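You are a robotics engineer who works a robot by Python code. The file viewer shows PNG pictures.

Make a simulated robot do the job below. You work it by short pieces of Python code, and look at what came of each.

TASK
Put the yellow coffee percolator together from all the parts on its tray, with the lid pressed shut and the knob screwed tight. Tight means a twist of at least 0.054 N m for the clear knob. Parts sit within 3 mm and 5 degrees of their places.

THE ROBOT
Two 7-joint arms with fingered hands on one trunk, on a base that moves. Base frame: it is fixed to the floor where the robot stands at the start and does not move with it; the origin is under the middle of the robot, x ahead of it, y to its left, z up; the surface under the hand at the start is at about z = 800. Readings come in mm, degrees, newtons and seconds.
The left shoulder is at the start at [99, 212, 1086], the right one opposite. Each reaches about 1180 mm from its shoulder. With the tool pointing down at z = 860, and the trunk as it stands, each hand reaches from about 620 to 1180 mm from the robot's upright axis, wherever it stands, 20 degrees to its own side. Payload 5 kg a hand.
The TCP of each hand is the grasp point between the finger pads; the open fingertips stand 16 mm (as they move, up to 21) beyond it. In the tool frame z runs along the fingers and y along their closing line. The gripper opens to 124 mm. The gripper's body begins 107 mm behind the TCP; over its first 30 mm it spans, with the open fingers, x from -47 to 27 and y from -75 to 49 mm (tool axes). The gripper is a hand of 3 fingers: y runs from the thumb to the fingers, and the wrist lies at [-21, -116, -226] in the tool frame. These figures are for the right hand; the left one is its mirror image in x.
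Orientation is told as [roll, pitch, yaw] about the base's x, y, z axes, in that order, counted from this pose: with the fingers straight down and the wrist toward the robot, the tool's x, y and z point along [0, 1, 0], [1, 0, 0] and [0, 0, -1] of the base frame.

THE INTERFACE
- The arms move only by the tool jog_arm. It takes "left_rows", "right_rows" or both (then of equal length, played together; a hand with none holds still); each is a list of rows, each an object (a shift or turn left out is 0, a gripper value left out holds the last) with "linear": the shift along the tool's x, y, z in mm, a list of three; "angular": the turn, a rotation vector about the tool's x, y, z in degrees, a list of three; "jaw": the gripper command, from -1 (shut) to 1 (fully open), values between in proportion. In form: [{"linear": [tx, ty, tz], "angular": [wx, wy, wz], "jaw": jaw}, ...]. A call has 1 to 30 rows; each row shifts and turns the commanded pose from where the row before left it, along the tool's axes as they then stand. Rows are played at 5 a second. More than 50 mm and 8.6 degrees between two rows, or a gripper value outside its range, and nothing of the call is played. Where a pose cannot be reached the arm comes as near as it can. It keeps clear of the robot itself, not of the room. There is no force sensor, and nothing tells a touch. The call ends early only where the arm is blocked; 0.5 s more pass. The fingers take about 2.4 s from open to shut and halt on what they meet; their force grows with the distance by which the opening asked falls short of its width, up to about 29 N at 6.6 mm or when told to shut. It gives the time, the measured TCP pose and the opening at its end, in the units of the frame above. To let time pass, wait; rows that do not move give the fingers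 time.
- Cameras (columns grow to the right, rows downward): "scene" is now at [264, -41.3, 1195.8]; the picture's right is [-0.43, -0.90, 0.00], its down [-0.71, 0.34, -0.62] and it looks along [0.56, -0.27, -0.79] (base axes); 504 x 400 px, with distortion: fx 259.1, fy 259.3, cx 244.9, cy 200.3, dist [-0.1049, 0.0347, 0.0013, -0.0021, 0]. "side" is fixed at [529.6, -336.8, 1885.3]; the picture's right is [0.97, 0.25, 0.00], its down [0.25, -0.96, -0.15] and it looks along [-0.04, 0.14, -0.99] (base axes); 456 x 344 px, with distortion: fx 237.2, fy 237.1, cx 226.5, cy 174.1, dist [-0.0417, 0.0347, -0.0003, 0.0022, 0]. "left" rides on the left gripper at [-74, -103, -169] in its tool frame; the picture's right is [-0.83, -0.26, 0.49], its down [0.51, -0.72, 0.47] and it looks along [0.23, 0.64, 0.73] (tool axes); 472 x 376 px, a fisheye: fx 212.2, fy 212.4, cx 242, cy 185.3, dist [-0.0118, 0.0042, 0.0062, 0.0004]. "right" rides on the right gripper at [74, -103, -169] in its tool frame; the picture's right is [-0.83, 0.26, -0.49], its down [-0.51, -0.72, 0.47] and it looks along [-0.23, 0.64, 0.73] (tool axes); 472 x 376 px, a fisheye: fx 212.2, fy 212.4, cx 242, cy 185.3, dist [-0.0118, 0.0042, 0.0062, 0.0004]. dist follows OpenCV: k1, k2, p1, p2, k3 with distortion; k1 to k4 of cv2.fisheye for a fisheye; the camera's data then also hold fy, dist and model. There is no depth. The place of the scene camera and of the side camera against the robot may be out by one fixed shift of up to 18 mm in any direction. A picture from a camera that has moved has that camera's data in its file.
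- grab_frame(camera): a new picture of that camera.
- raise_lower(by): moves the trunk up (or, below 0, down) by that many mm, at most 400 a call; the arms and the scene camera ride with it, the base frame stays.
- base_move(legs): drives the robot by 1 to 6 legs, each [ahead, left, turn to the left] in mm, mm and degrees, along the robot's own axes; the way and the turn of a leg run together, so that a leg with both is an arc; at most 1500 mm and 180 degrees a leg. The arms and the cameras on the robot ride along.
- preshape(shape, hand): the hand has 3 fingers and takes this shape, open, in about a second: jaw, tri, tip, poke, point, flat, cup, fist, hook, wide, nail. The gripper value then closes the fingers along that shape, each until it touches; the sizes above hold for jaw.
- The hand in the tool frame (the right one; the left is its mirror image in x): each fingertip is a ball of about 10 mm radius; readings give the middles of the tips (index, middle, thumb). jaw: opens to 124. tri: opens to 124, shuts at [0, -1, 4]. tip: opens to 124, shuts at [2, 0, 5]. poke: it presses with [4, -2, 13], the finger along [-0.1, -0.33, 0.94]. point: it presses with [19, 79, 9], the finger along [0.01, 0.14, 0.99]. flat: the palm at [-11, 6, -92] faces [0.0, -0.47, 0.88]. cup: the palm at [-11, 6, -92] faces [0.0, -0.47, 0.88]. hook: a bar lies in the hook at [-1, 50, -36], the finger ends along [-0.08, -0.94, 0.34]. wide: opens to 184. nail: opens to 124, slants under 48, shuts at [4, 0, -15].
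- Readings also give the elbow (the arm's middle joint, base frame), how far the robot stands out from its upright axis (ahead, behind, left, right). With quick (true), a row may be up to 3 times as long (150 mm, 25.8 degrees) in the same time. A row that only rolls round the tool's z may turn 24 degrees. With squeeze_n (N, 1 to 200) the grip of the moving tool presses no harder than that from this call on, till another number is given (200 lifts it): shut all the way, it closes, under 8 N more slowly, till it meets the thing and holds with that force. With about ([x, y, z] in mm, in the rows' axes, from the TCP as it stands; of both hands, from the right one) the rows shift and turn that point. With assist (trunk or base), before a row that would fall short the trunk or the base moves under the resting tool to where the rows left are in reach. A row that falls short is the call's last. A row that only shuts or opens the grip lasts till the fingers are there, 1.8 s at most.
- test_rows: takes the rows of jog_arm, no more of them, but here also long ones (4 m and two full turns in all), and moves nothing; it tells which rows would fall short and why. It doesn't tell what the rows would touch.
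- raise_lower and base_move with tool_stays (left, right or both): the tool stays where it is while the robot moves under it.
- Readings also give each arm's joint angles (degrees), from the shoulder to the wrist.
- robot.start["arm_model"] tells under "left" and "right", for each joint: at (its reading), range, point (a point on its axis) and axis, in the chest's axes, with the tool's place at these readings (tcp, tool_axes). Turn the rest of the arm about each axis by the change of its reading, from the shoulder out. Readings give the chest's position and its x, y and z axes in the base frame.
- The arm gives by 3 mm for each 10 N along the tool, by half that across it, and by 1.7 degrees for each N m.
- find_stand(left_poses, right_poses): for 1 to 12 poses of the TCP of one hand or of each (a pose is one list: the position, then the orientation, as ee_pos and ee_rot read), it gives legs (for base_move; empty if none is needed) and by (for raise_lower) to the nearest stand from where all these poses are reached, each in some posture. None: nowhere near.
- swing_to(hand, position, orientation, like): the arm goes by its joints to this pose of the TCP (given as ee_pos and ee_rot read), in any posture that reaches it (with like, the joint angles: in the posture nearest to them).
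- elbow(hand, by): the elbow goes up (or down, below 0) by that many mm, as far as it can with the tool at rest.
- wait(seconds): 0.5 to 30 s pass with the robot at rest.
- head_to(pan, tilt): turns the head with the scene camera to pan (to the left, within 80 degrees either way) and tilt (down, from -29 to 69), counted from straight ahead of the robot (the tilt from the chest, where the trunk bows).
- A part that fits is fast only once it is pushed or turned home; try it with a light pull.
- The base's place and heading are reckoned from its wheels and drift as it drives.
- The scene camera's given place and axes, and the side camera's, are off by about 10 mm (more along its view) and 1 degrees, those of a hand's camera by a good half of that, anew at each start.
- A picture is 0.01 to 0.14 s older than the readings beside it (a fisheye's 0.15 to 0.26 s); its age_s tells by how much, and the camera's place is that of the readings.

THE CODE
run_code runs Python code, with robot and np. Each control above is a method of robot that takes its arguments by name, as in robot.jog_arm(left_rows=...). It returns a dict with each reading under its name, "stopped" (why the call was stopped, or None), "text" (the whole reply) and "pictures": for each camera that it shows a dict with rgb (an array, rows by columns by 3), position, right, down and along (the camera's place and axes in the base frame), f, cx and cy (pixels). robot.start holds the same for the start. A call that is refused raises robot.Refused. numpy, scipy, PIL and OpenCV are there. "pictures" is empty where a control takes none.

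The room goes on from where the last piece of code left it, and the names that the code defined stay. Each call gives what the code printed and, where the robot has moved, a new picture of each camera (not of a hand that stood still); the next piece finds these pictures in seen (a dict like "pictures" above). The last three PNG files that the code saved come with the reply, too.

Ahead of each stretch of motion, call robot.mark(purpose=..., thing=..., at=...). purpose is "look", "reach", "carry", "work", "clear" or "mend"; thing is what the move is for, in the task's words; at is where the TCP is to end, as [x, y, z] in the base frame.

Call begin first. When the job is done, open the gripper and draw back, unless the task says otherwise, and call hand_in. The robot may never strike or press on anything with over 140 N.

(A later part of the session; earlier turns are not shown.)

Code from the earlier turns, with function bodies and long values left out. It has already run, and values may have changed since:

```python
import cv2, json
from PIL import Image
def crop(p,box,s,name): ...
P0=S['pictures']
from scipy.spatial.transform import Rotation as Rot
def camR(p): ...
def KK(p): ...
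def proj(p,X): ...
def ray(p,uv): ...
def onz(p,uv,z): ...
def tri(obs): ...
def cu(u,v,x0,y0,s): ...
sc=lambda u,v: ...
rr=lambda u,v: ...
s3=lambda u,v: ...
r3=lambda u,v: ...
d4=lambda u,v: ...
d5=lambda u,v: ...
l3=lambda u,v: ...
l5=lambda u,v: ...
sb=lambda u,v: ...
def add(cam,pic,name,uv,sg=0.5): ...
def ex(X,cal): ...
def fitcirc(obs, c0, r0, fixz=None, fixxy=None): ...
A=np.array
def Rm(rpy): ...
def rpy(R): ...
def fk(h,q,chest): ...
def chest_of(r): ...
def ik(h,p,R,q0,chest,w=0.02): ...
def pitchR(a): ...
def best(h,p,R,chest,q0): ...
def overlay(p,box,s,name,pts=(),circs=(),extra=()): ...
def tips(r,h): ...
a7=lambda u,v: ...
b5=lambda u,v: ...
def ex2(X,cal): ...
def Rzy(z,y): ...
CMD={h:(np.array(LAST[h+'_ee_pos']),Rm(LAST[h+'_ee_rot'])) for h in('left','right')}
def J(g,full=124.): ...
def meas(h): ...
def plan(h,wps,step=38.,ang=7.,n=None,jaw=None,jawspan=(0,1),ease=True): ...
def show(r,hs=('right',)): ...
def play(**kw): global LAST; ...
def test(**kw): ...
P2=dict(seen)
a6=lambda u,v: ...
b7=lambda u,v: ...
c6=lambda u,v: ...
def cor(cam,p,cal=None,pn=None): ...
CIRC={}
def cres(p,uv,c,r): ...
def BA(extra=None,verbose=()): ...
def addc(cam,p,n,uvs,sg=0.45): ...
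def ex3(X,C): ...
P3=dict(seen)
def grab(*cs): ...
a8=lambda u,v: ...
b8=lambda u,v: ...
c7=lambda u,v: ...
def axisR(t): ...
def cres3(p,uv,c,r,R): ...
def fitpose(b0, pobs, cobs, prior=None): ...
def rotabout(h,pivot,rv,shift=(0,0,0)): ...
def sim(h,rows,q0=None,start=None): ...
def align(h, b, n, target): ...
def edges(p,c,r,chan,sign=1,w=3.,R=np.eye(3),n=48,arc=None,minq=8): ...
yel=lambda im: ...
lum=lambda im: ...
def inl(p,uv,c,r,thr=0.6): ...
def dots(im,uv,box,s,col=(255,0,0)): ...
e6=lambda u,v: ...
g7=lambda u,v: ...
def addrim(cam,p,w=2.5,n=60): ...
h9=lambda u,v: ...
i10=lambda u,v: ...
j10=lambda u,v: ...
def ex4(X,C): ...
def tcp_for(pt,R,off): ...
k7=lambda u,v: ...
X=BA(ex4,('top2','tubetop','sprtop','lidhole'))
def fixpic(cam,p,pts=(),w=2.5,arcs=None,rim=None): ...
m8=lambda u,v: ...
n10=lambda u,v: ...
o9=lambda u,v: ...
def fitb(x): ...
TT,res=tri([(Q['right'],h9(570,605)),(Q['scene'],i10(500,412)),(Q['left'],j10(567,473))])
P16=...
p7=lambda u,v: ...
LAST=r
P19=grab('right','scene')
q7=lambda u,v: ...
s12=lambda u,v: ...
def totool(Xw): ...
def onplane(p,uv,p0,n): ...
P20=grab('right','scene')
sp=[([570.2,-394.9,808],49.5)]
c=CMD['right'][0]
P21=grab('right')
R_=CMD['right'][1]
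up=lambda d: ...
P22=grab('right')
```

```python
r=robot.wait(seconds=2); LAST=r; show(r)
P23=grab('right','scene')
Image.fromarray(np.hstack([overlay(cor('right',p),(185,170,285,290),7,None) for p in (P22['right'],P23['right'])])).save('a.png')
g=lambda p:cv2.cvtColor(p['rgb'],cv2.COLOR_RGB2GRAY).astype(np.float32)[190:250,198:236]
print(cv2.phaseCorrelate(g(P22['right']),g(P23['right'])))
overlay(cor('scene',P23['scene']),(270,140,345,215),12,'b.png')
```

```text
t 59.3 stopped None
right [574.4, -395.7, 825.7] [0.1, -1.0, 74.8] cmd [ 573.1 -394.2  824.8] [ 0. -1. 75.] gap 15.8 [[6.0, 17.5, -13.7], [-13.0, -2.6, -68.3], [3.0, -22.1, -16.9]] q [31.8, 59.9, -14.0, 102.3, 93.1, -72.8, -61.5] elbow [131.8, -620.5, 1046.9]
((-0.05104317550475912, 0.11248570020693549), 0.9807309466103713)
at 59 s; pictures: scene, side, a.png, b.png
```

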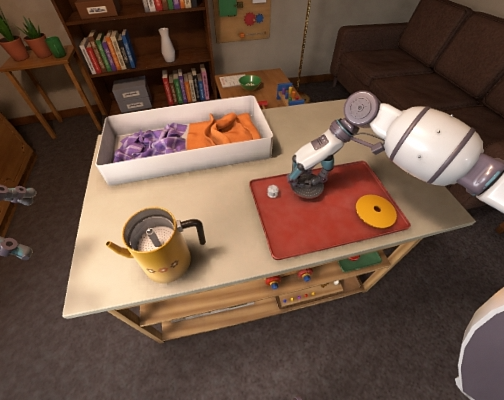

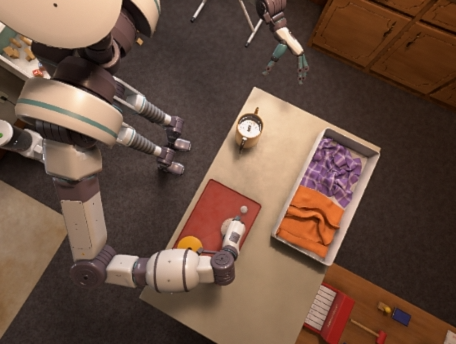

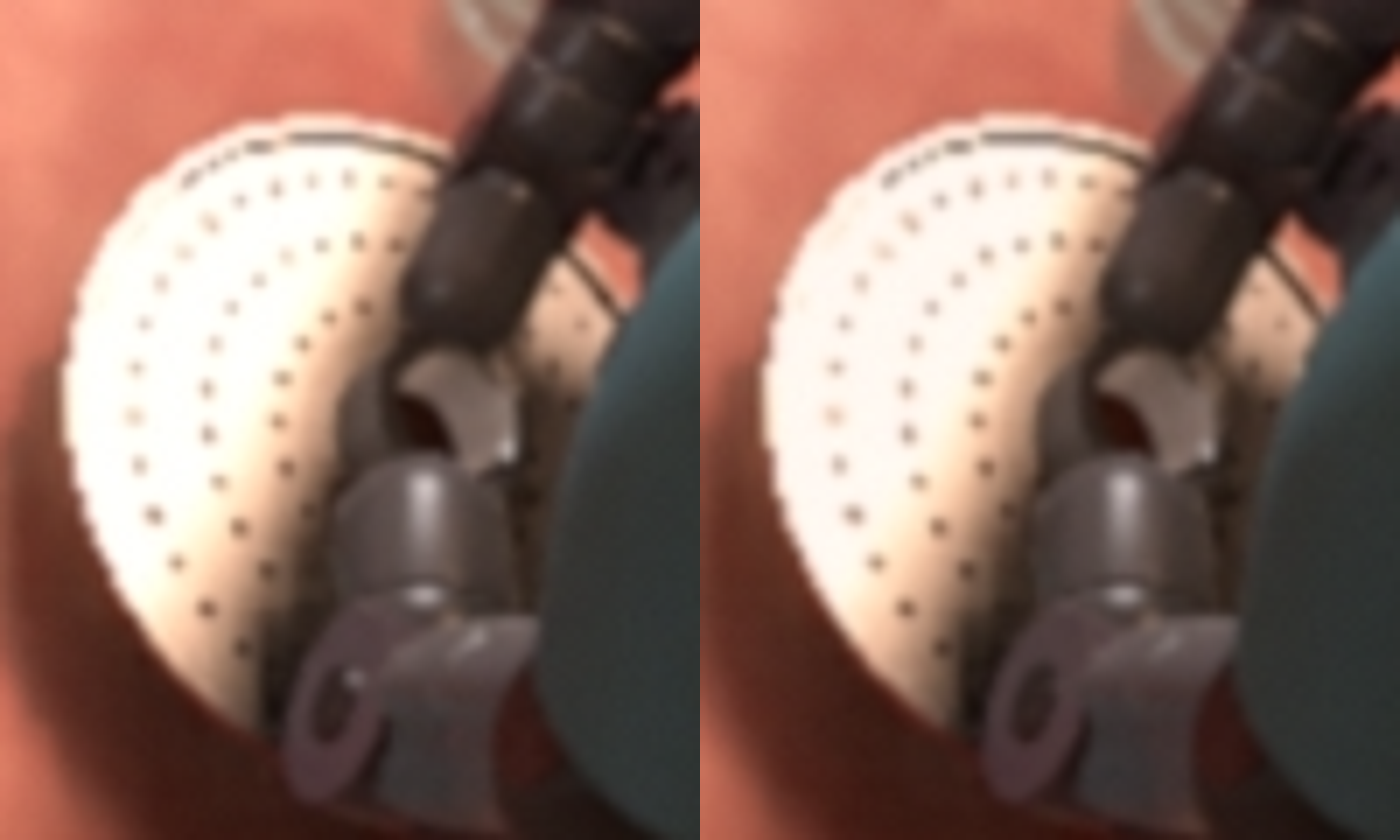

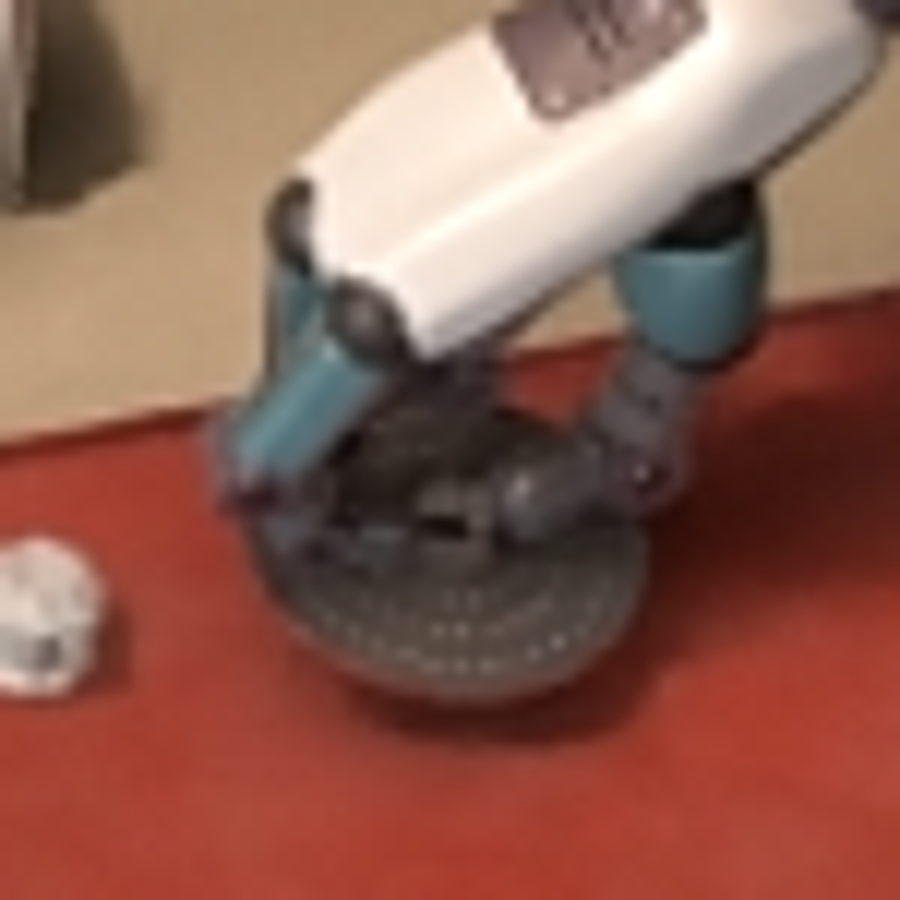

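```python
t7=lambda u,v:cu(u,v,185,170,7); u12=lambda u,v:cu(u,v,270,140,12)
RINGS={40:[(387,182),(349,178),(312,180),(276,188),(241,202),(210,222),(185,251),(162,283),(145,323),(136,368),(134,415),(140,464),(154,514),(177,562),(207,608),(243,649),(581,325),(557,289)],
30:[(397,245),(357,242),(321,245),(287,257),(258,279),(232,308),(215,344),(207,388),(208,433),(219,482),(239,526),(268,569)],
20:[(364,307),(329,318),(302,343),(282,377),(279,420),(287,467)]}
qr=cor('right',P23['right']); qs=cor('scene',P23['scene'])
cob=[(qr,[t7(*t) for t in v],0,k) for k,v in RINGS.items()]+[(qs,[u12(*t) for t in [(250,540),(290,620),(380,685),(480,702),(570,680),(635,610),(648,545)]],0,49.5)]
b,n=fitpose([570,-395,830],[],cob); pT,RT=meas('right'); bT=RT.T@(b-pT); nT=RT.T@n; print(bT,nT)
b2,n2=fitpose([570,-395,830],[],cob[:3]); print(RT.T@(b2-pT),RT.T@n2)
```

```text
base [ 570.33 -398.35  828.51] tilt rx,ry [-0.68  0.26] sd [0.26 0.32 0.65 0.61 0.58] rms 0.22
[ 3.24 -3.58 -2.87] [ 0.    0.03 -1.  ]
base [ 570.11 -398.68  828.96] tilt rx,ry [-0.57  0.85] sd [0.68 0.91 1.68 0.88 0.69] rms 0.13
[ 3.36 -3.94 -3.32] [-0.01  0.03 -1.  ]
at 59 s; pictures: none, as the robot has not moved
```

```python
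Rp=Rm([0,-1.7,85]); pp=tcp_for([533.3,38.5,967],Rp,bT)+[-0.3,1.3,-0.8]; print(pp,Rp@nT)
rows=plan('right',[(CMD['right'][0]+[-2,8,40],None),([560,-260,945],[0,-1.3,79]),([543,-80,985],[0,-1.6,83]),([538,10,980],Rp),(pp,Rp)],step=30)
print(len(rows)); t=test(right_rows=rows)
if 'every row' in t:
    play(right_rows=rows)
    P24=grab('right','scene','left'); L24=LAST
    pT,RT=meas('right'); bb=pT+RT@bT; print(bb)
    Q={'right':cor('right',P24['right']),'scene':fixpic('scene',P24['scene'],[(X['spout'],n10(131,784))],arcs=[(120,200)]),'left':fixpic('left',P24['left'],[(X['spout'],o9(120,610))],arcs=[(0,180)])}
    cs=[(CIRC['pot'][:3],CIRC['pot'][3]),(bb,49.5)]
    overlay(Q['right'],(165,165,305,310),7,'a.png',pts=[TT],circs=cs)
    overlay(Q['scene'],(95,175,195,265),10,'b.png',pts=[TT],circs=cs)
    overlay(Q['left'],(310,220,420,320),10,'c.png',pts=[TT],circs=cs)
```

```text
[536.54  43.17 963.44] [-0.  0.  1.]
19
every row is in reach
right fingertips at the last pose, as now bent (base frame): [[532.0, 59.0, 978.0], [549.0, 36.0, 1033.0], [532.0, 20.0, 980.0]]
t 63.6 stopped None
right [536.7, 43.0, 963.2] [0.2, -2.0, 84.8] cmd [536.5  43.2 963.4] [-0.  -1.7 85. ] gap 15.8 [[6.0, 17.5, -13.7], [-13.0, -2.6, -68.3], [3.0, -22.1, -16.9]] q [62.6, 28.3, -43.7, 121.3, 68.8, -85.0, -17.0] elbow [355.3, -417.8, 967.0]
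[533.15  39.63 965.95]
scene 13 [-0.    0.   -0.    0.03 -0.05 -0.03] 0.9
left 30 [ 0.02 -0.04  0.    0.22  0.14 -0.22] 4.3
at 64 s; pictures: scene, right, side, a.png, b.png, c.png
```

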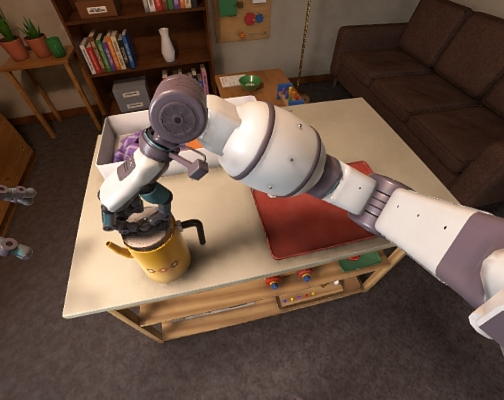

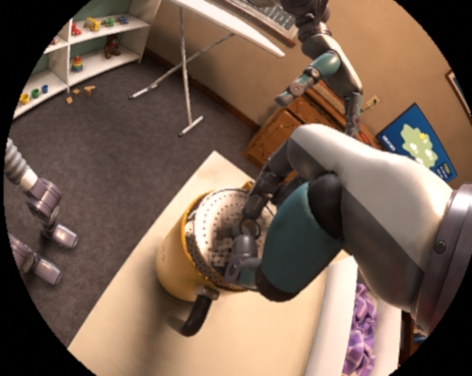

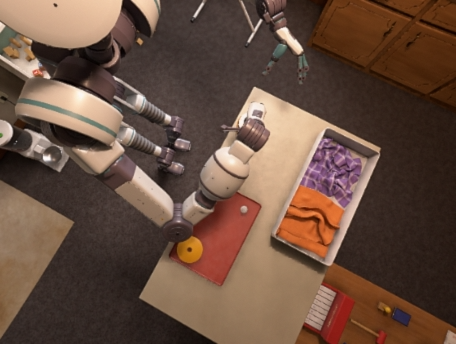

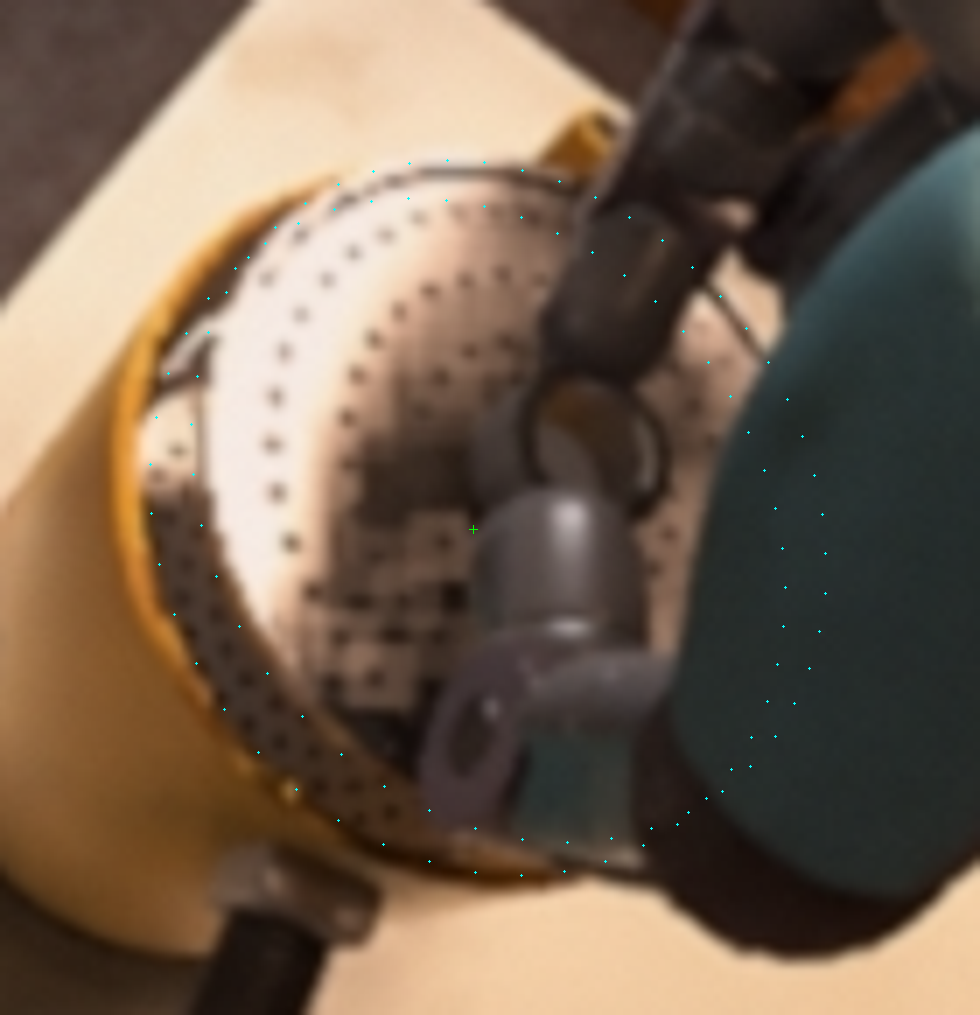

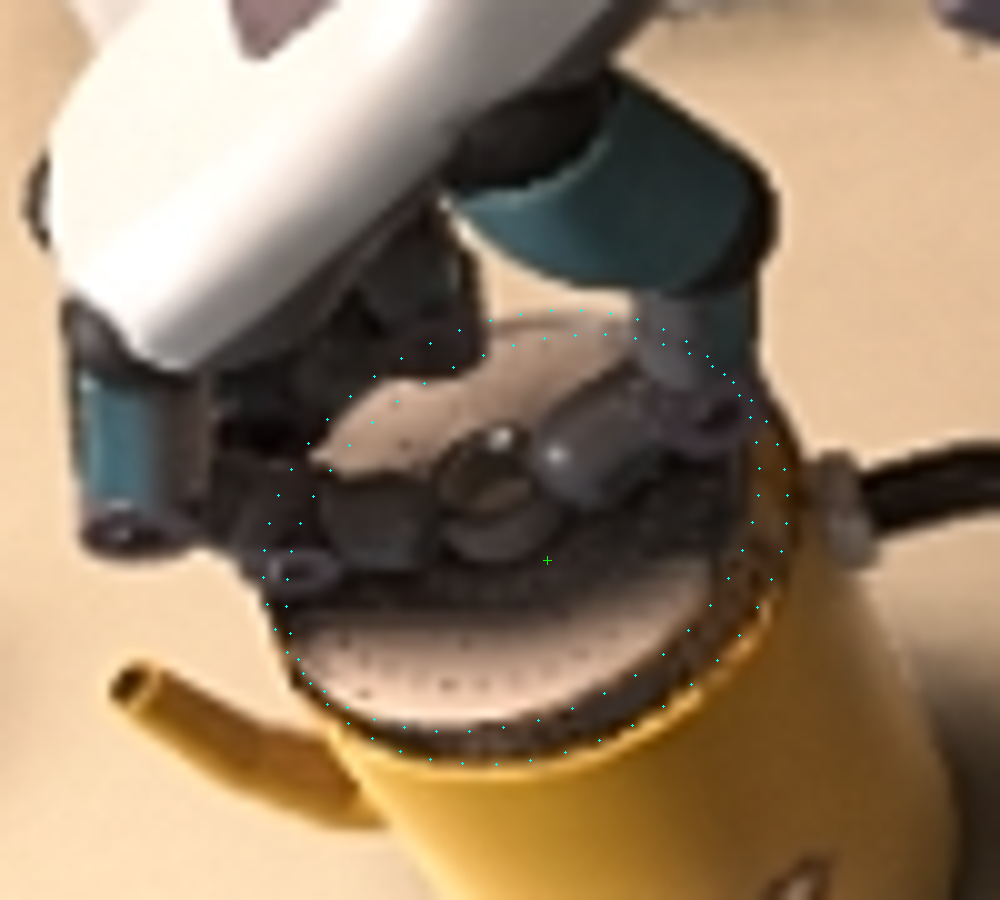

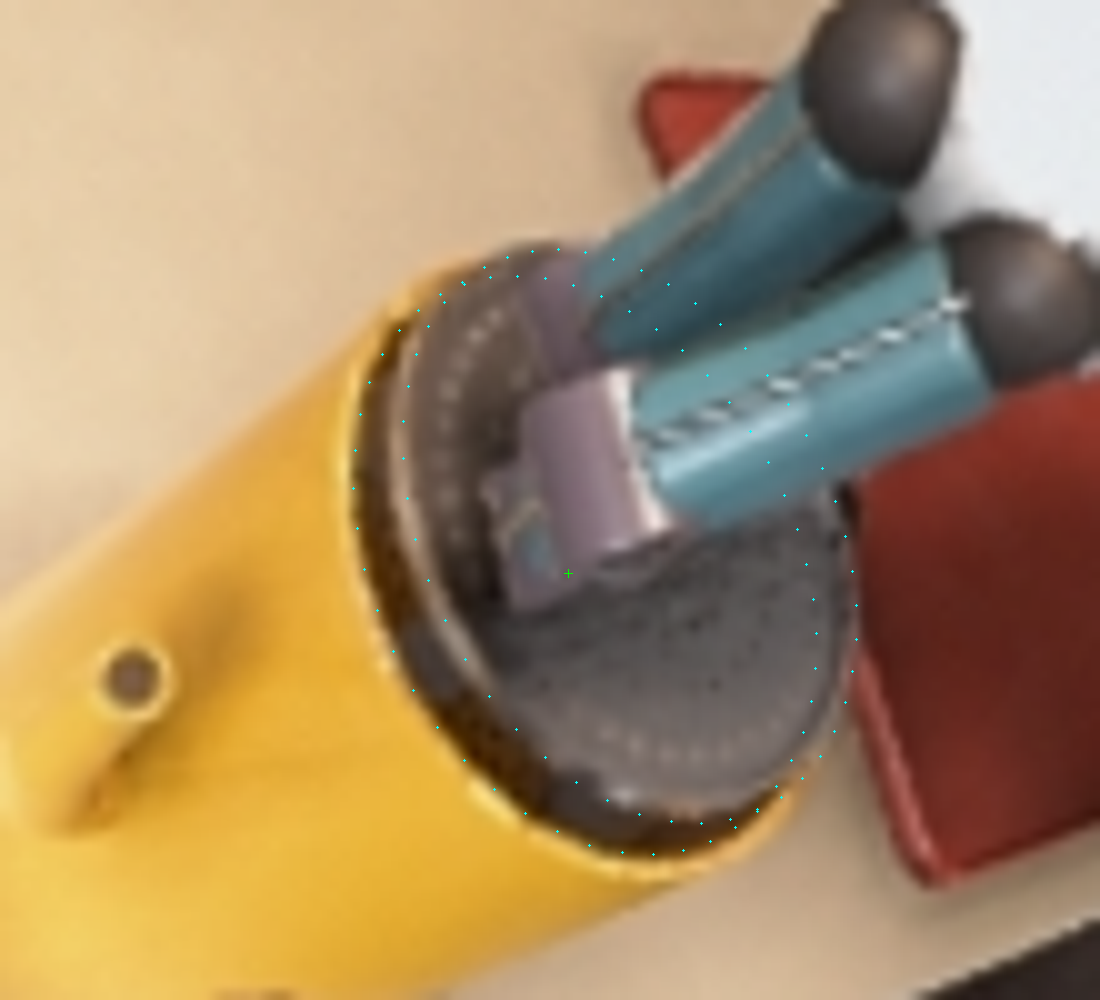

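```python
v7=lambda u,v:cu(u,v,165,165,7); w10=lambda u,v:cu(u,v,95,175,10); x10=lambda u,v:cu(u,v,310,220,10)
Q['right']=fixpic('right',P24['right'],arcs=[(115,185)])
cob=[(Q['right'],[v7(*t) for t in [(387,236),(354,252),(328,279),(302,314),(285,351),(276,396),(272,444),(277,492),(291,542),(314,591),(338,637),(375,678)]],0,40),
(Q['right'],[v7(*t) for t in [(503,273),(467,278),(430,292),(401,311),(374,339),(356,376),(346,417)]],0,30),
(Q['left'],[x10(*t) for t in [(388,440),(405,345),(460,275),(545,240),(410,560),(470,680),(610,800),(690,818),(770,795),(835,700),(855,600)]],1,49.7),
(Q['scene'],[w10(*t) for t in [(300,670),(360,715),(450,728),(550,712),(640,660),(705,595),(500,322),(580,311)]],1,49.7)]
b,n=fitpose(bb,[],cob); print(TT,CIRC['pot'])
b_,n_=fitpose(bb,[],cob[2:]); b_,n_=fitpose(bb,[],cob[:2],prior=lambda x,R:[(x[2]-966.5)/1,x[3]/.5,x[4]/.5])
```

```text
right 8 [ 0.11 -0.11  0.03  1.05  1.14  0.16] 5.4
base [535.71  40.3  964.36] tilt rx,ry [-0.53  1.16] sd [0.13 0.19 0.27 0.46 0.48] rms 0.46
[533.26  38.74 945.9 ] [533.37  38.12 954.08  51.01]
base [534.55  40.36 964.43] tilt rx,ry [-0.54  0.95] sd [0.24 0.53 0.47 0.61 0.5 ] rms 0.27
base [535.69  39.46 966.53] tilt rx,ry [0.03 0.  ] sd [0.14 0.27 0.39 0.19 0.2 ] rms 0.18
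at 64 s; pictures: none, as the robot has not moved
```

```python
p1,R1=align('right',A([535.1,40.1,965]),axisR([-0.4,0.7])[:,2],[533.3,38.5,958]); print(p1,rpy(R1))
play(right_rows=plan('right',[(p1,R1),(p1+[0,0,-13.5],R1)],n=6))
P25=grab('right','scene','left'); L25=LAST
bb=A([533.3,38.5,944.5])
Q={'right':fixpic('right',P25['right'],arcs=[(115,200)]),'scene':fixpic('scene',P25['scene'],[(X['spout'],n10(131,784))],arcs=[(120,220)]),'left':fixpic('left',P25['left'],[(X['spout'],o9(120,610))],arcs=[(0,60),(120,200)])}
cs=[(CIRC['pot'][:3],CIRC['pot'][3]),(bb,49.5)]
overlay(Q['right'],(165,165,305,310),7,'a.png',pts=[TT],circs=cs)
overlay(Q['scene'],(95,175,195,265),10,'b.png',pts=[TT],circs=cs)
overlay(Q['left'],(310,220,420,320),10,'c.png',pts=[TT],circs=cs)
```

```text
[534.76  41.58 956.48] [-0.66 -2.16 85.02]
t 65.0 stopped None
right [534.7, 41.1, 942.8] [-0.7, -2.4, 84.8] cmd [534.8  41.6 943. ] [-0.7 -2.2 85. ] gap 15.8 [[6.0, 17.5, -13.7], [-13.0, -2.6, -68.3], [3.0, -22.1, -16.9]] q [60.2, 28.9, -43.7, 121.5, 67.1, -83.5, -18.8] elbow [342.4, -418.9, 955.0]
right 14 [-0.04 -0.05  0.01  0.62 -0.38  0.21] 2.7
scene 16 [-0.    0.   -0.    0.02 -0.11 -0.01] 1.0
left 23 [ 0.02 -0.04  0.03  0.16 -0.02 -0.32] 2.6
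at 65 s; pictures: scene, right, side, a.png, b.png, c.png
```

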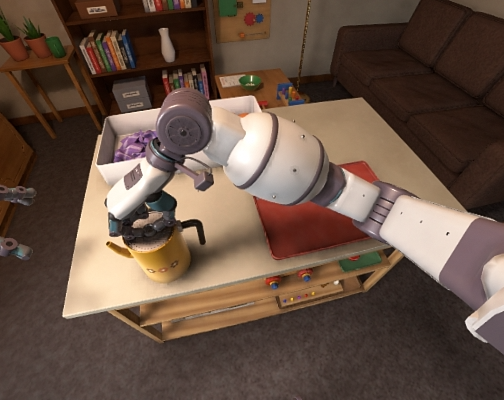

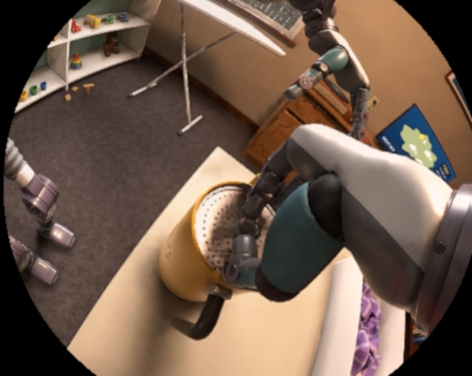

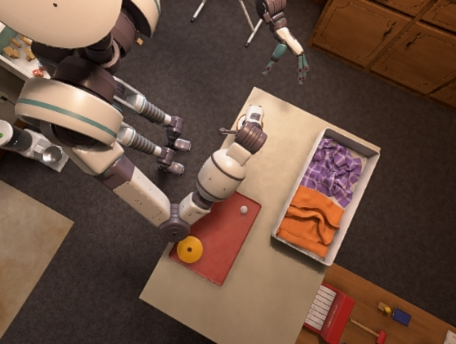

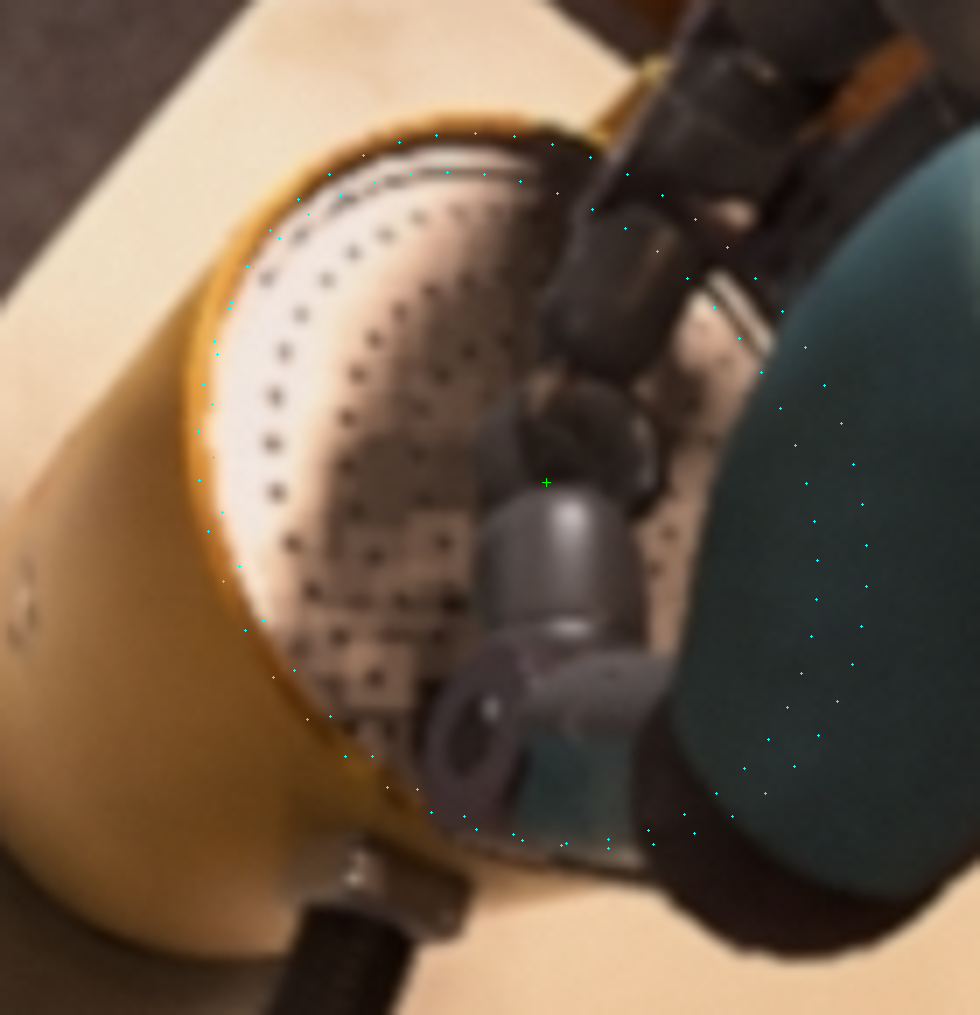

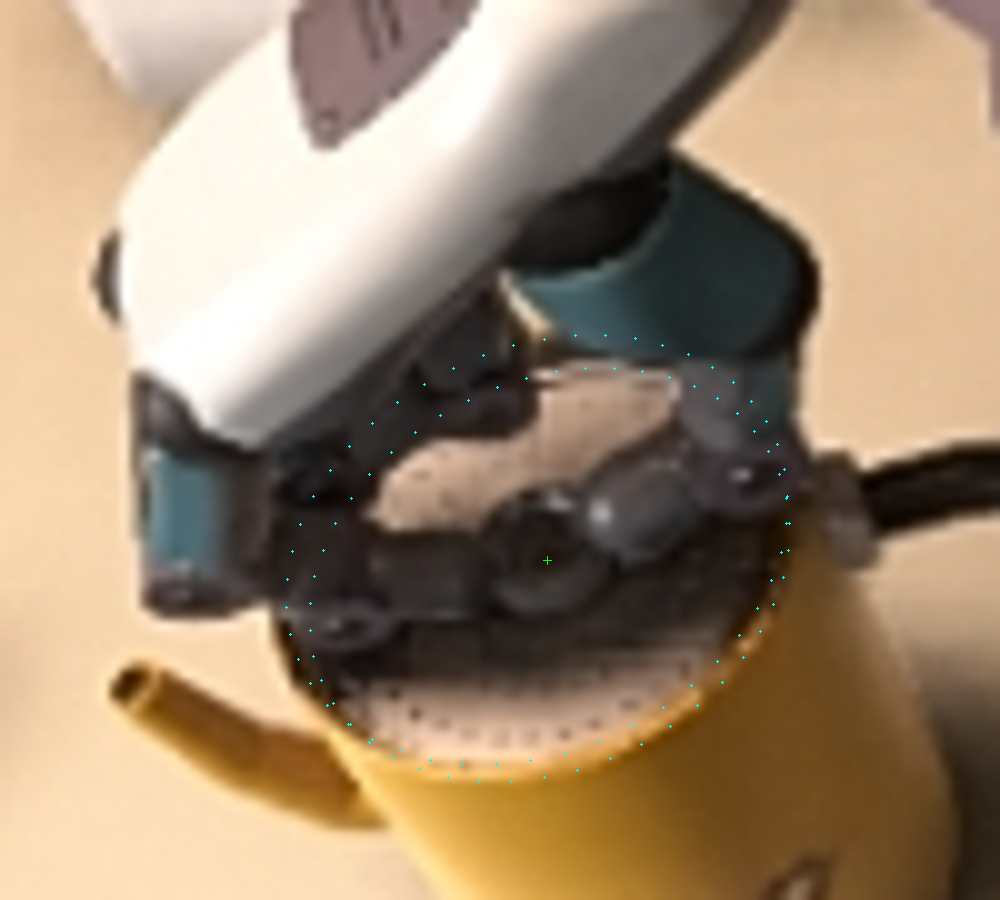

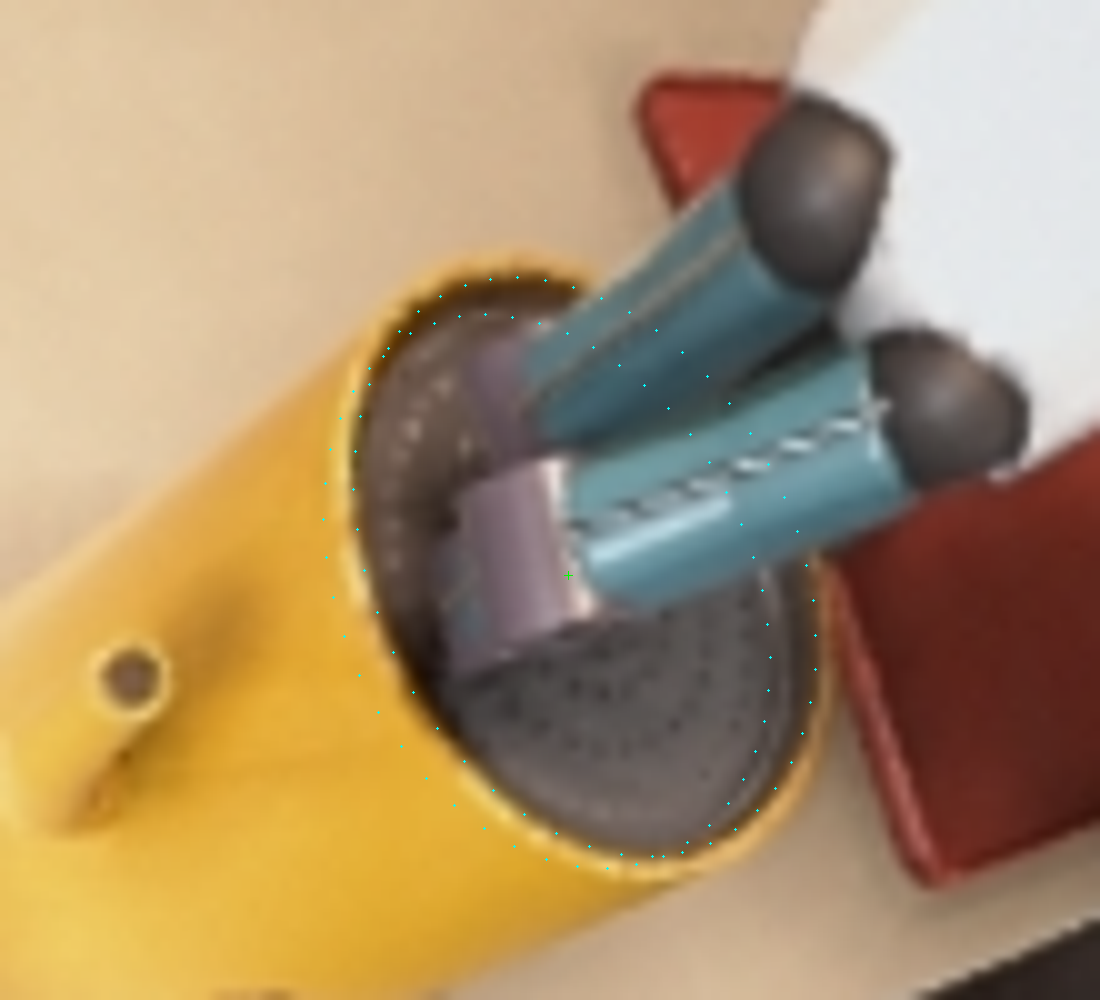

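```python
robot.mark(purpose="clear",thing="spreader plate",at=[532,15,1000])
play(right_rows=[{'jaw':J(20)},{'jaw':J(26)},{'jaw':J(30)},{'jaw':J(30)}])
play(right_rows=plan('right',[([534.8,41,968],None),([531,10,1003],[0,-1,85])],step=25))
P26=grab('right','scene','left'); L26=LAST
Q={'right':fixpic('right',P26['right']),'scene':fixpic('scene',P26['scene'],[(X['spout'],n10(131,784))]),'left':fixpic('left',P26['left'],[(X['spout'],o9(120,610))])}
bb=A([533.3,38.5,930]); cs=[(CIRC['pot'][:3],CIRC['pot'][3]),(bb,49.5)]
overlay(Q['right'],(160,165,290,295),9,'a.png',pts=[TT],circs=cs)
overlay(Q['scene'],(100,190,190,270),10,'b.png',pts=[TT],circs=cs)
overlay(Q['left'],(310,230,410,320),10,'c.png',pts=[TT],circs=cs)
```

```text
t 66.9 stopped None
right [535.9, 41.2, 945.2] [-0.7, -2.0, 84.8] cmd [534.8  41.6 943. ] [-0.7 -2.2 85. ] gap 34.3 [[3.9, 25.2, -15.3], [-13.2, -3.7, -57.3], [3.0, -30.1, -17.9]] q [60.4, 28.8, -43.8, 121.6, 67.0, -83.8, -18.6] elbow [339.9, -419.1, 959.4]
t 68.4 stopped None
right [531.1, 8.3, 1002.7] [0.0, -1.4, 84.8] cmd [ 531.   10. 1003.] [ 0. -1. 85.] gap 30.9 [[3.9, 25.2, -15.3], [-13.2, -3.7, -57.3], [2.1, -25.4, -16.9]] q [64.3, 31.1, -39.9, 124.3, 73.7, -88.4, -15.6] elbow [360.7, -437.3, 986.5]
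right 42 [-0.09  0.02 -0.03  0.15 -0.62  0.87] 11.7
scene 53 [-0.    0.01 -0.   -0.09 -0.03 -0.41] 6.2
left 59 [ 0.02 -0.07  0.02  0.39 -0.02 -0.42] 10.6
at 68 s; pictures: scene, right, side, a.png, b.png, c.png
```

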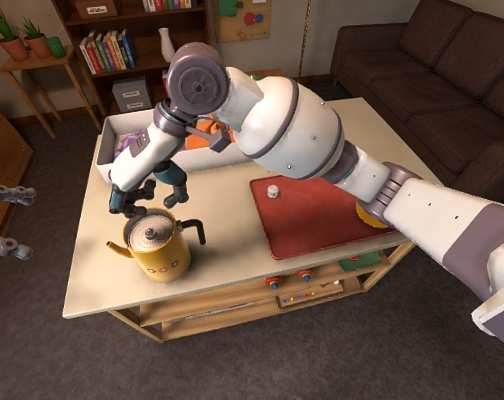

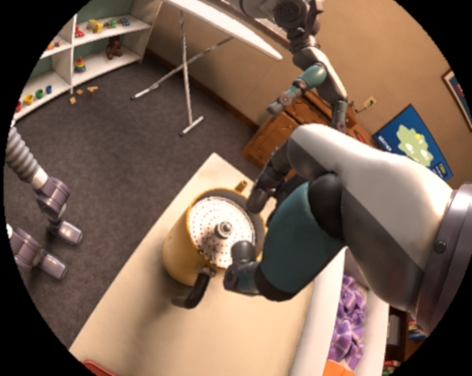

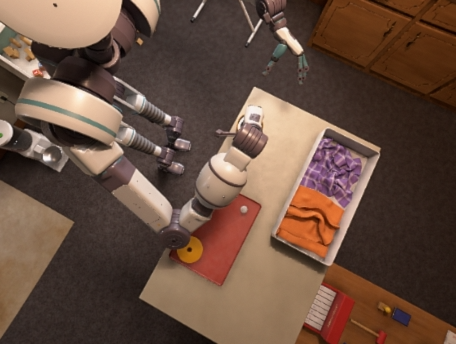

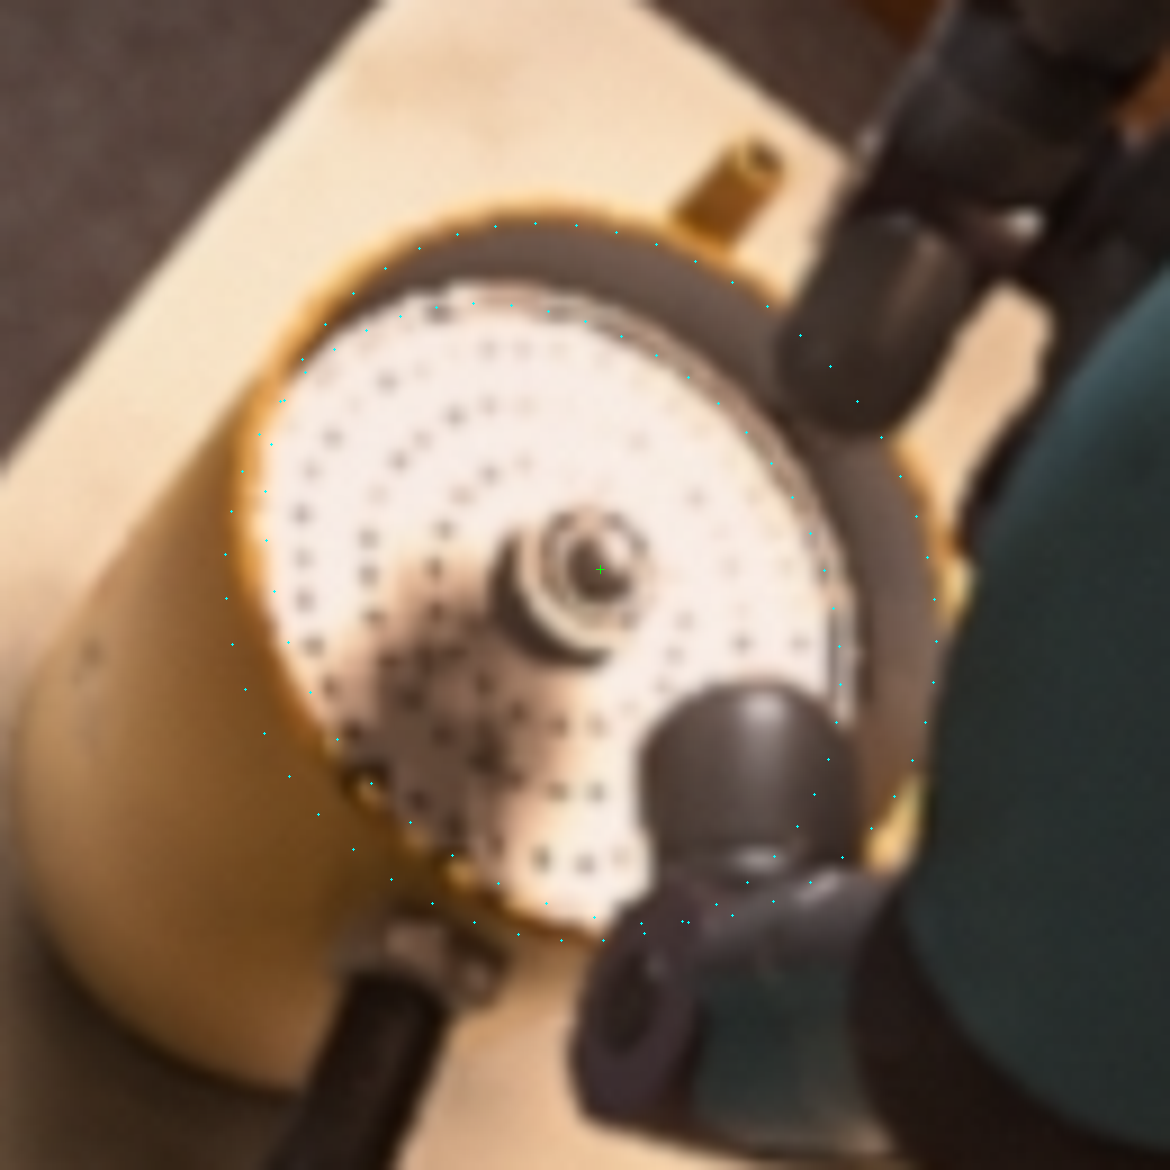

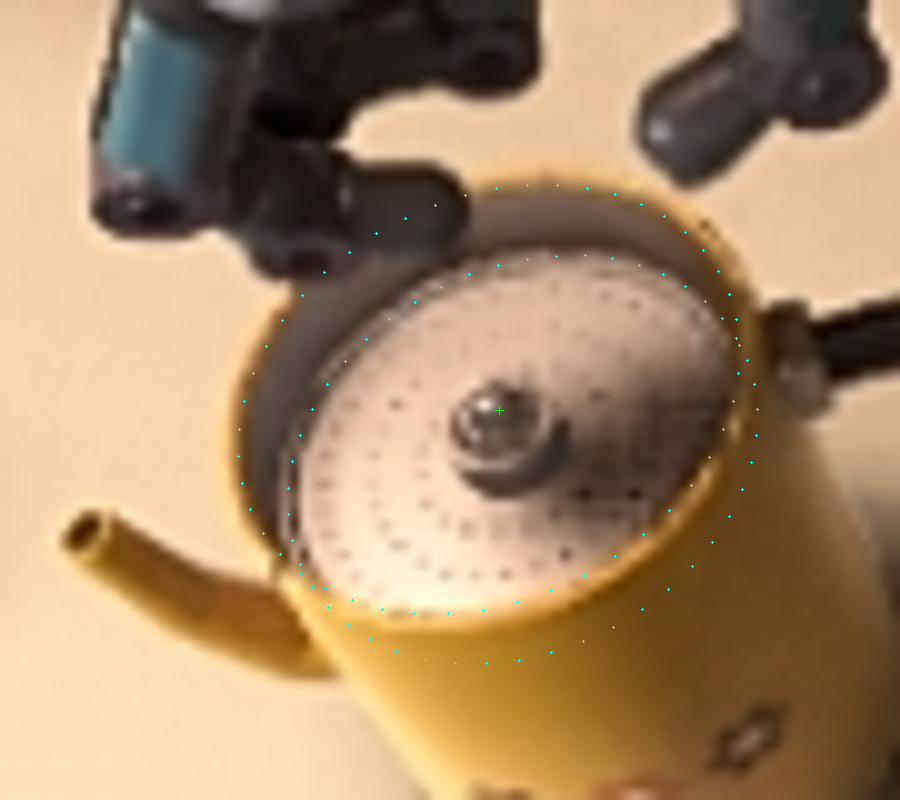

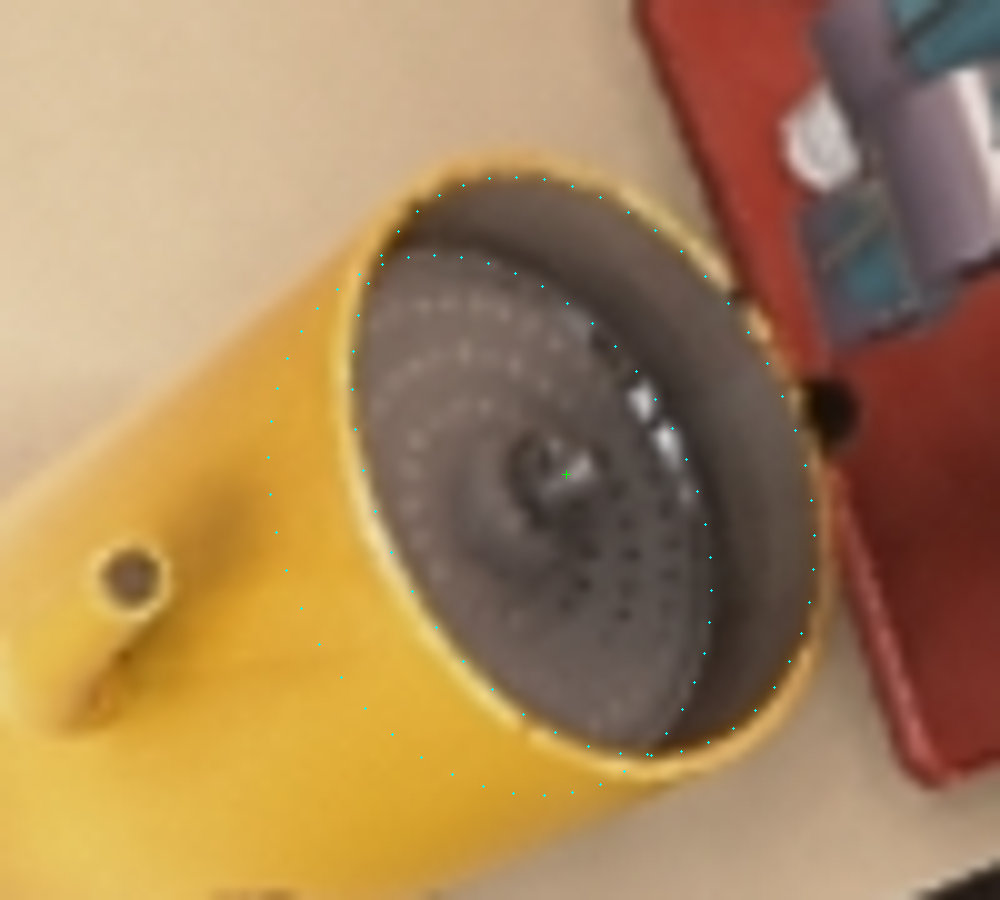

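```python
cob=[(Q['right'],[h9(*t) for t in [(387,381),(332,437),(310,471),(301,514),(303,558),(305,600),(314,645),(330,686),(490,349),(525,350),(541,858),(585,862),(800,641)]],0,40),
(Q['right'],[h9(*t) for t in [(489,404),(456,415),(421,438),(399,461),(368,538),(368,573),(376,615),(638,441),(696,498),(743,642),(560,791),(597,792)]],0,30),
(Q['left'],[j10(*t) for t in [(430,247),(520,272),(600,325),(690,460),(712,570),(690,690)]],2,49.7),
(Q['scene'],[i10(*t) for t in [(279,510),(300,425),(370,330),(470,268),(570,249),(660,265),(715,310)]],2,49.7)]
fitpose(bb,[],cob)
ims=[]
for cam,p in (('right',P2['right']),('right',P3['right']),('right',P16['right']),('right',P19['right']),('left',P0['left']),('left',P2['left']),('scene',P0['scene']),('scene',P26['scene'])):
    q=cor(cam,p); c=proj(q,[599.5,-300.3,820])[0].round().astype(int); box=(c[0]-20,c[1]-20,c[0]+20,c[1]+20)
    ims.append(overlay(q,box,9,None,circs=[([599.5,-300.3,832],15),([599.5,-300.3,811],15.5)]))
Image.fromarray(np.vstack([np.hstack(ims[:4]),np.hstack(ims[4:])])).save('a.png')
```

```text
base [533.68  40.72 930.66] tilt rx,ry [-0.25  0.35] sd [0.15 0.22 0.35 0.57 0.5 ] rms 0.44
at 68 s; pictures: a.png
```

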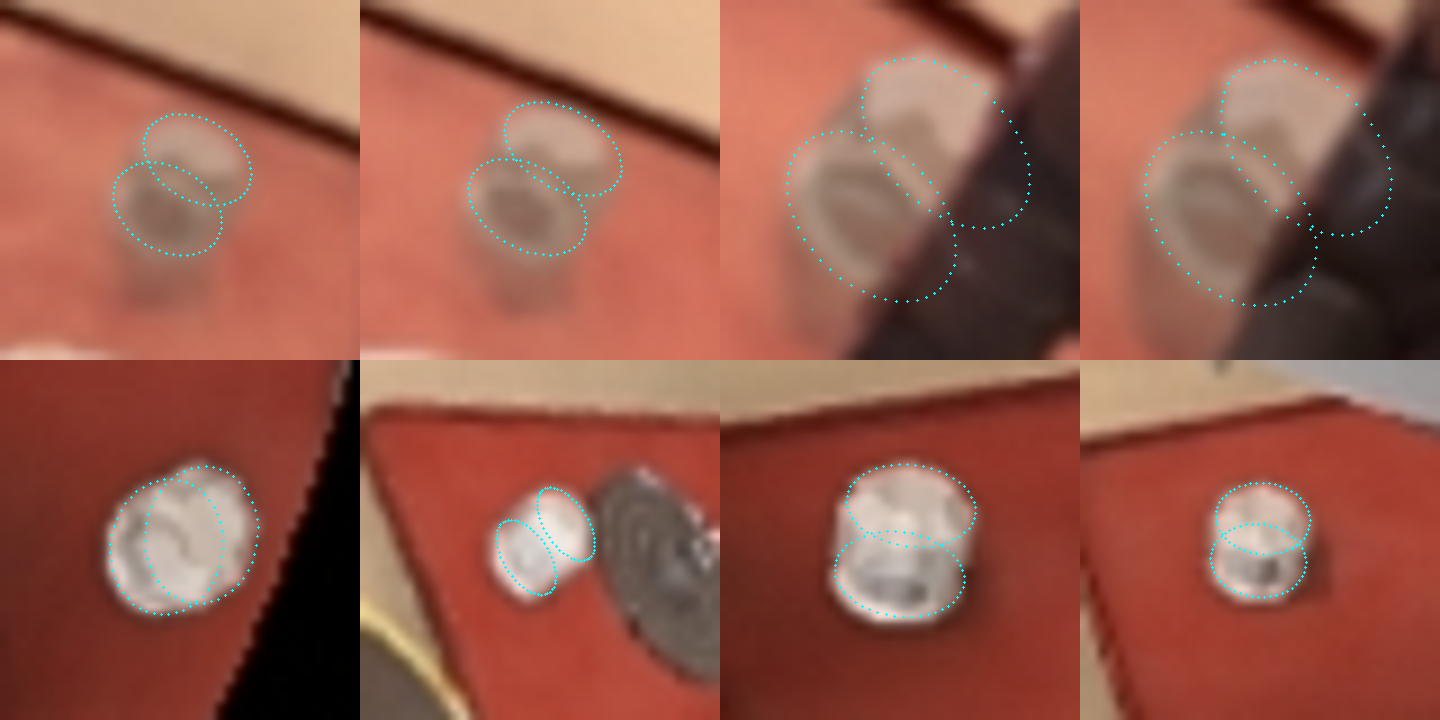

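```python
cob2=cob[:2]+[(Q['scene'],[i10(*t) for t in [(328,465),(320,505),(325,540),(341,567),(365,588),(400,614),(432,615),(355,410),(378,381),(590,296),(612,297),(634,304)]],0,40),
(Q['scene'],[i10(*t) for t in [(397,405),(375,455),(382,520),(398,545),(442,571),(474,576),(505,574),(537,567),(566,554),(635,494)]],0,30),
(Q['left'],[j10(*t) for t in [(427,304),(452,301),(472,302),(495,308),(520,318),(555,342),(668,575),(668,610),(650,690),(610,715)]],0,40),
(Q['left'],[j10(*t) for t in [(463,351),(490,354),(520,368),(545,386),(630,555),(630,585),(626,613),(410,370)]],0,30),
(Q['left'],[j10(*t) for t in [(482,405),(440,415),(415,440),(410,480),(589,553),(583,583),(568,603)]],0,20)]
fitpose(bb,[],cob2)
fitpose(bb,[(Q['right'],h9(585,578),11.7),(Q['scene'],i10(500,425),11.7)],cob2+cob[2:])
print(tri([(Q['right'],h9(595,567)),(Q['scene'],i10(497,413)),(Q['left'],j10(567,470))]),CIRC['pot'])
print(tri([(Q['right'],h9(760,160)),(Q['scene'],i10(82,533)),(Q['left'],j10(130,577))]),X['spout'])
```

```text
base [533.46  40.55 931.27] tilt rx,ry [-0.6   0.37] sd [0.12 0.14 0.2  0.5  0.4 ] rms 0.35
base [533.5   40.38 930.86] tilt rx,ry [-0.25  0.44] sd [0.11 0.13 0.19 0.42 0.35] rms 0.43
(array([533.  ,  38.91, 945.97]), [array([0.5, 0. ]), array([ 0.1, -0.2]), array([-0.1,  0.6])]) [533.37  38.12 954.08  51.01]
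(array([545.76, 124.86, 941.85]), [array([0.2, 0.1]), array([ 0., -0.]), array([-0. ,  0.3])]) [545.76 124.9  942.06]
at 68 s; pictures: none, as the robot has not moved
```

```python
def longrows(h,poses):
    p0,R0_=CMD[h]; rows=[]
    for p,o in poses:
        R=Rm(o); p=A(p,float); rows.append({'linear':(R0_.T@(p-p0)).tolist(),'angular':np.degrees(Rot.from_matrix(R0_.T@R).as_rotvec()).tolist()}); p0,R0_=p,R
    return rows
K=[599.5,-300.3]; LD=[410.5,-530.5]
for y0 in(150,170,190):
    poses=[([590,-250,920],[0,0,110]),([*K,828],[0,0,120]),([*K,880],[0,0,125]),([*LD,870],[0,0,y0]),([*LD,847],[0,0,y0])]+[([*LD,847],[0,0,y]) for y in range(y0-30,-81,-30)]
    print(y0); test(right_rows=longrows('right',poses))
rows=plan('right',[([590,-250,920],[0,0,110]),([*K,828],[0,0,120]),([*K,880],[0,0,125]),([*LD,870],[0,0,160]),([*LD,847],[0,0,160]),([*LD,847],[0,0,60]),([*LD,847],[0,0,-40])])
for q,el,e in sim('right',rows)[::3]: print(q.round(),el.round(),round(e,1))
```

```text
150
every row is in reach
right fingertips at the last pose, as now bent (base frame): [[426.0, -551.0, 862.0], [397.0, -535.0, 904.0], [400.0, -508.0, 863.0]]
170
every row is in reach
right fingertips at the last pose, as now bent (base frame): [[423.0, -554.0, 862.0], [397.0, -532.0, 904.0], [404.0, -506.0, 863.0]]
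190
every row is in reach
right fingertips at the last pose, as now bent (base frame): [[419.0, -556.0, 862.0], [397.0, -530.0, 904.0], [409.0, -506.0, 863.0]]
[ 64.  33. -39. 124.  76. -89. -19.] [ 356. -451.  989.] 0.0
[ 61.  41. -33. 118.  88. -91. -39.] [ 314. -514. 1009.] 0.0
[ 59.  46. -30. 110.  94. -94. -57.] [ 286. -545. 1021.] 0.0
[ 57.  48. -31. 101.  95. -98. -75.] [ 270. -557. 1023.] 0.0
[  57.   48.  -34.   95.   94. -101.  -89.] [ 272. -553. 1019.] 0.0
[  58.   51.  -34.   97.   97. -108.  -96.] [ 265. -572. 1040.] 0.0
[  48.   65.  -30.  103.  101. -110. -113.] [ 180. -639. 1098.] 0.0
[  37.   79.  -29.  107.  102. -106. -133.] [ 117. -679. 1187.] 0.0
[  35.   80.  -30.  105.  102. -101. -133.] [ 112. -680. 1189.] 0.0
[  31.   84.  -29.  104.  111.  -90. -123.] [ 100. -687. 1223.] 0.0
[  27.   91.  -31.  104.  121.  -76. -115.] [  92. -691. 1273.] 0.0
[  26.   97.  -37.  105.  132.  -61. -109.] [  87. -690. 1323.] 0.0
[  27.  102.  -44.  108.  142.  -46. -104.] [  80. -685. 1363.] 0.0
[ 29. 106. -50. 112. 150. -32. -98.] [  72. -679. 1392.] 0.0
[ 31. 109. -56. 117. 158. -17. -92.] [  63. -674. 1413.] 0.0
[ 31. 111. -59. 122. 163.  -2. -83.] [  59. -670. 1426.] 0.0
[ 24. 113. -55. 127. 163.  14. -68.] [  77. -664. 1444.] 0.0
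[  6. 119. -44. 131. 163.  30. -46.] [ 147. -642. 1476.] 0.0
[-20. 138. -33. 134. 163.  47.  -9.] [ 316. -547. 1512.] 0.0
[-27. 146. -33. 135. 163.  50.  11.] [ 375. -496. 1507.] 16.7
at 68 s; pictures: scene, side
```

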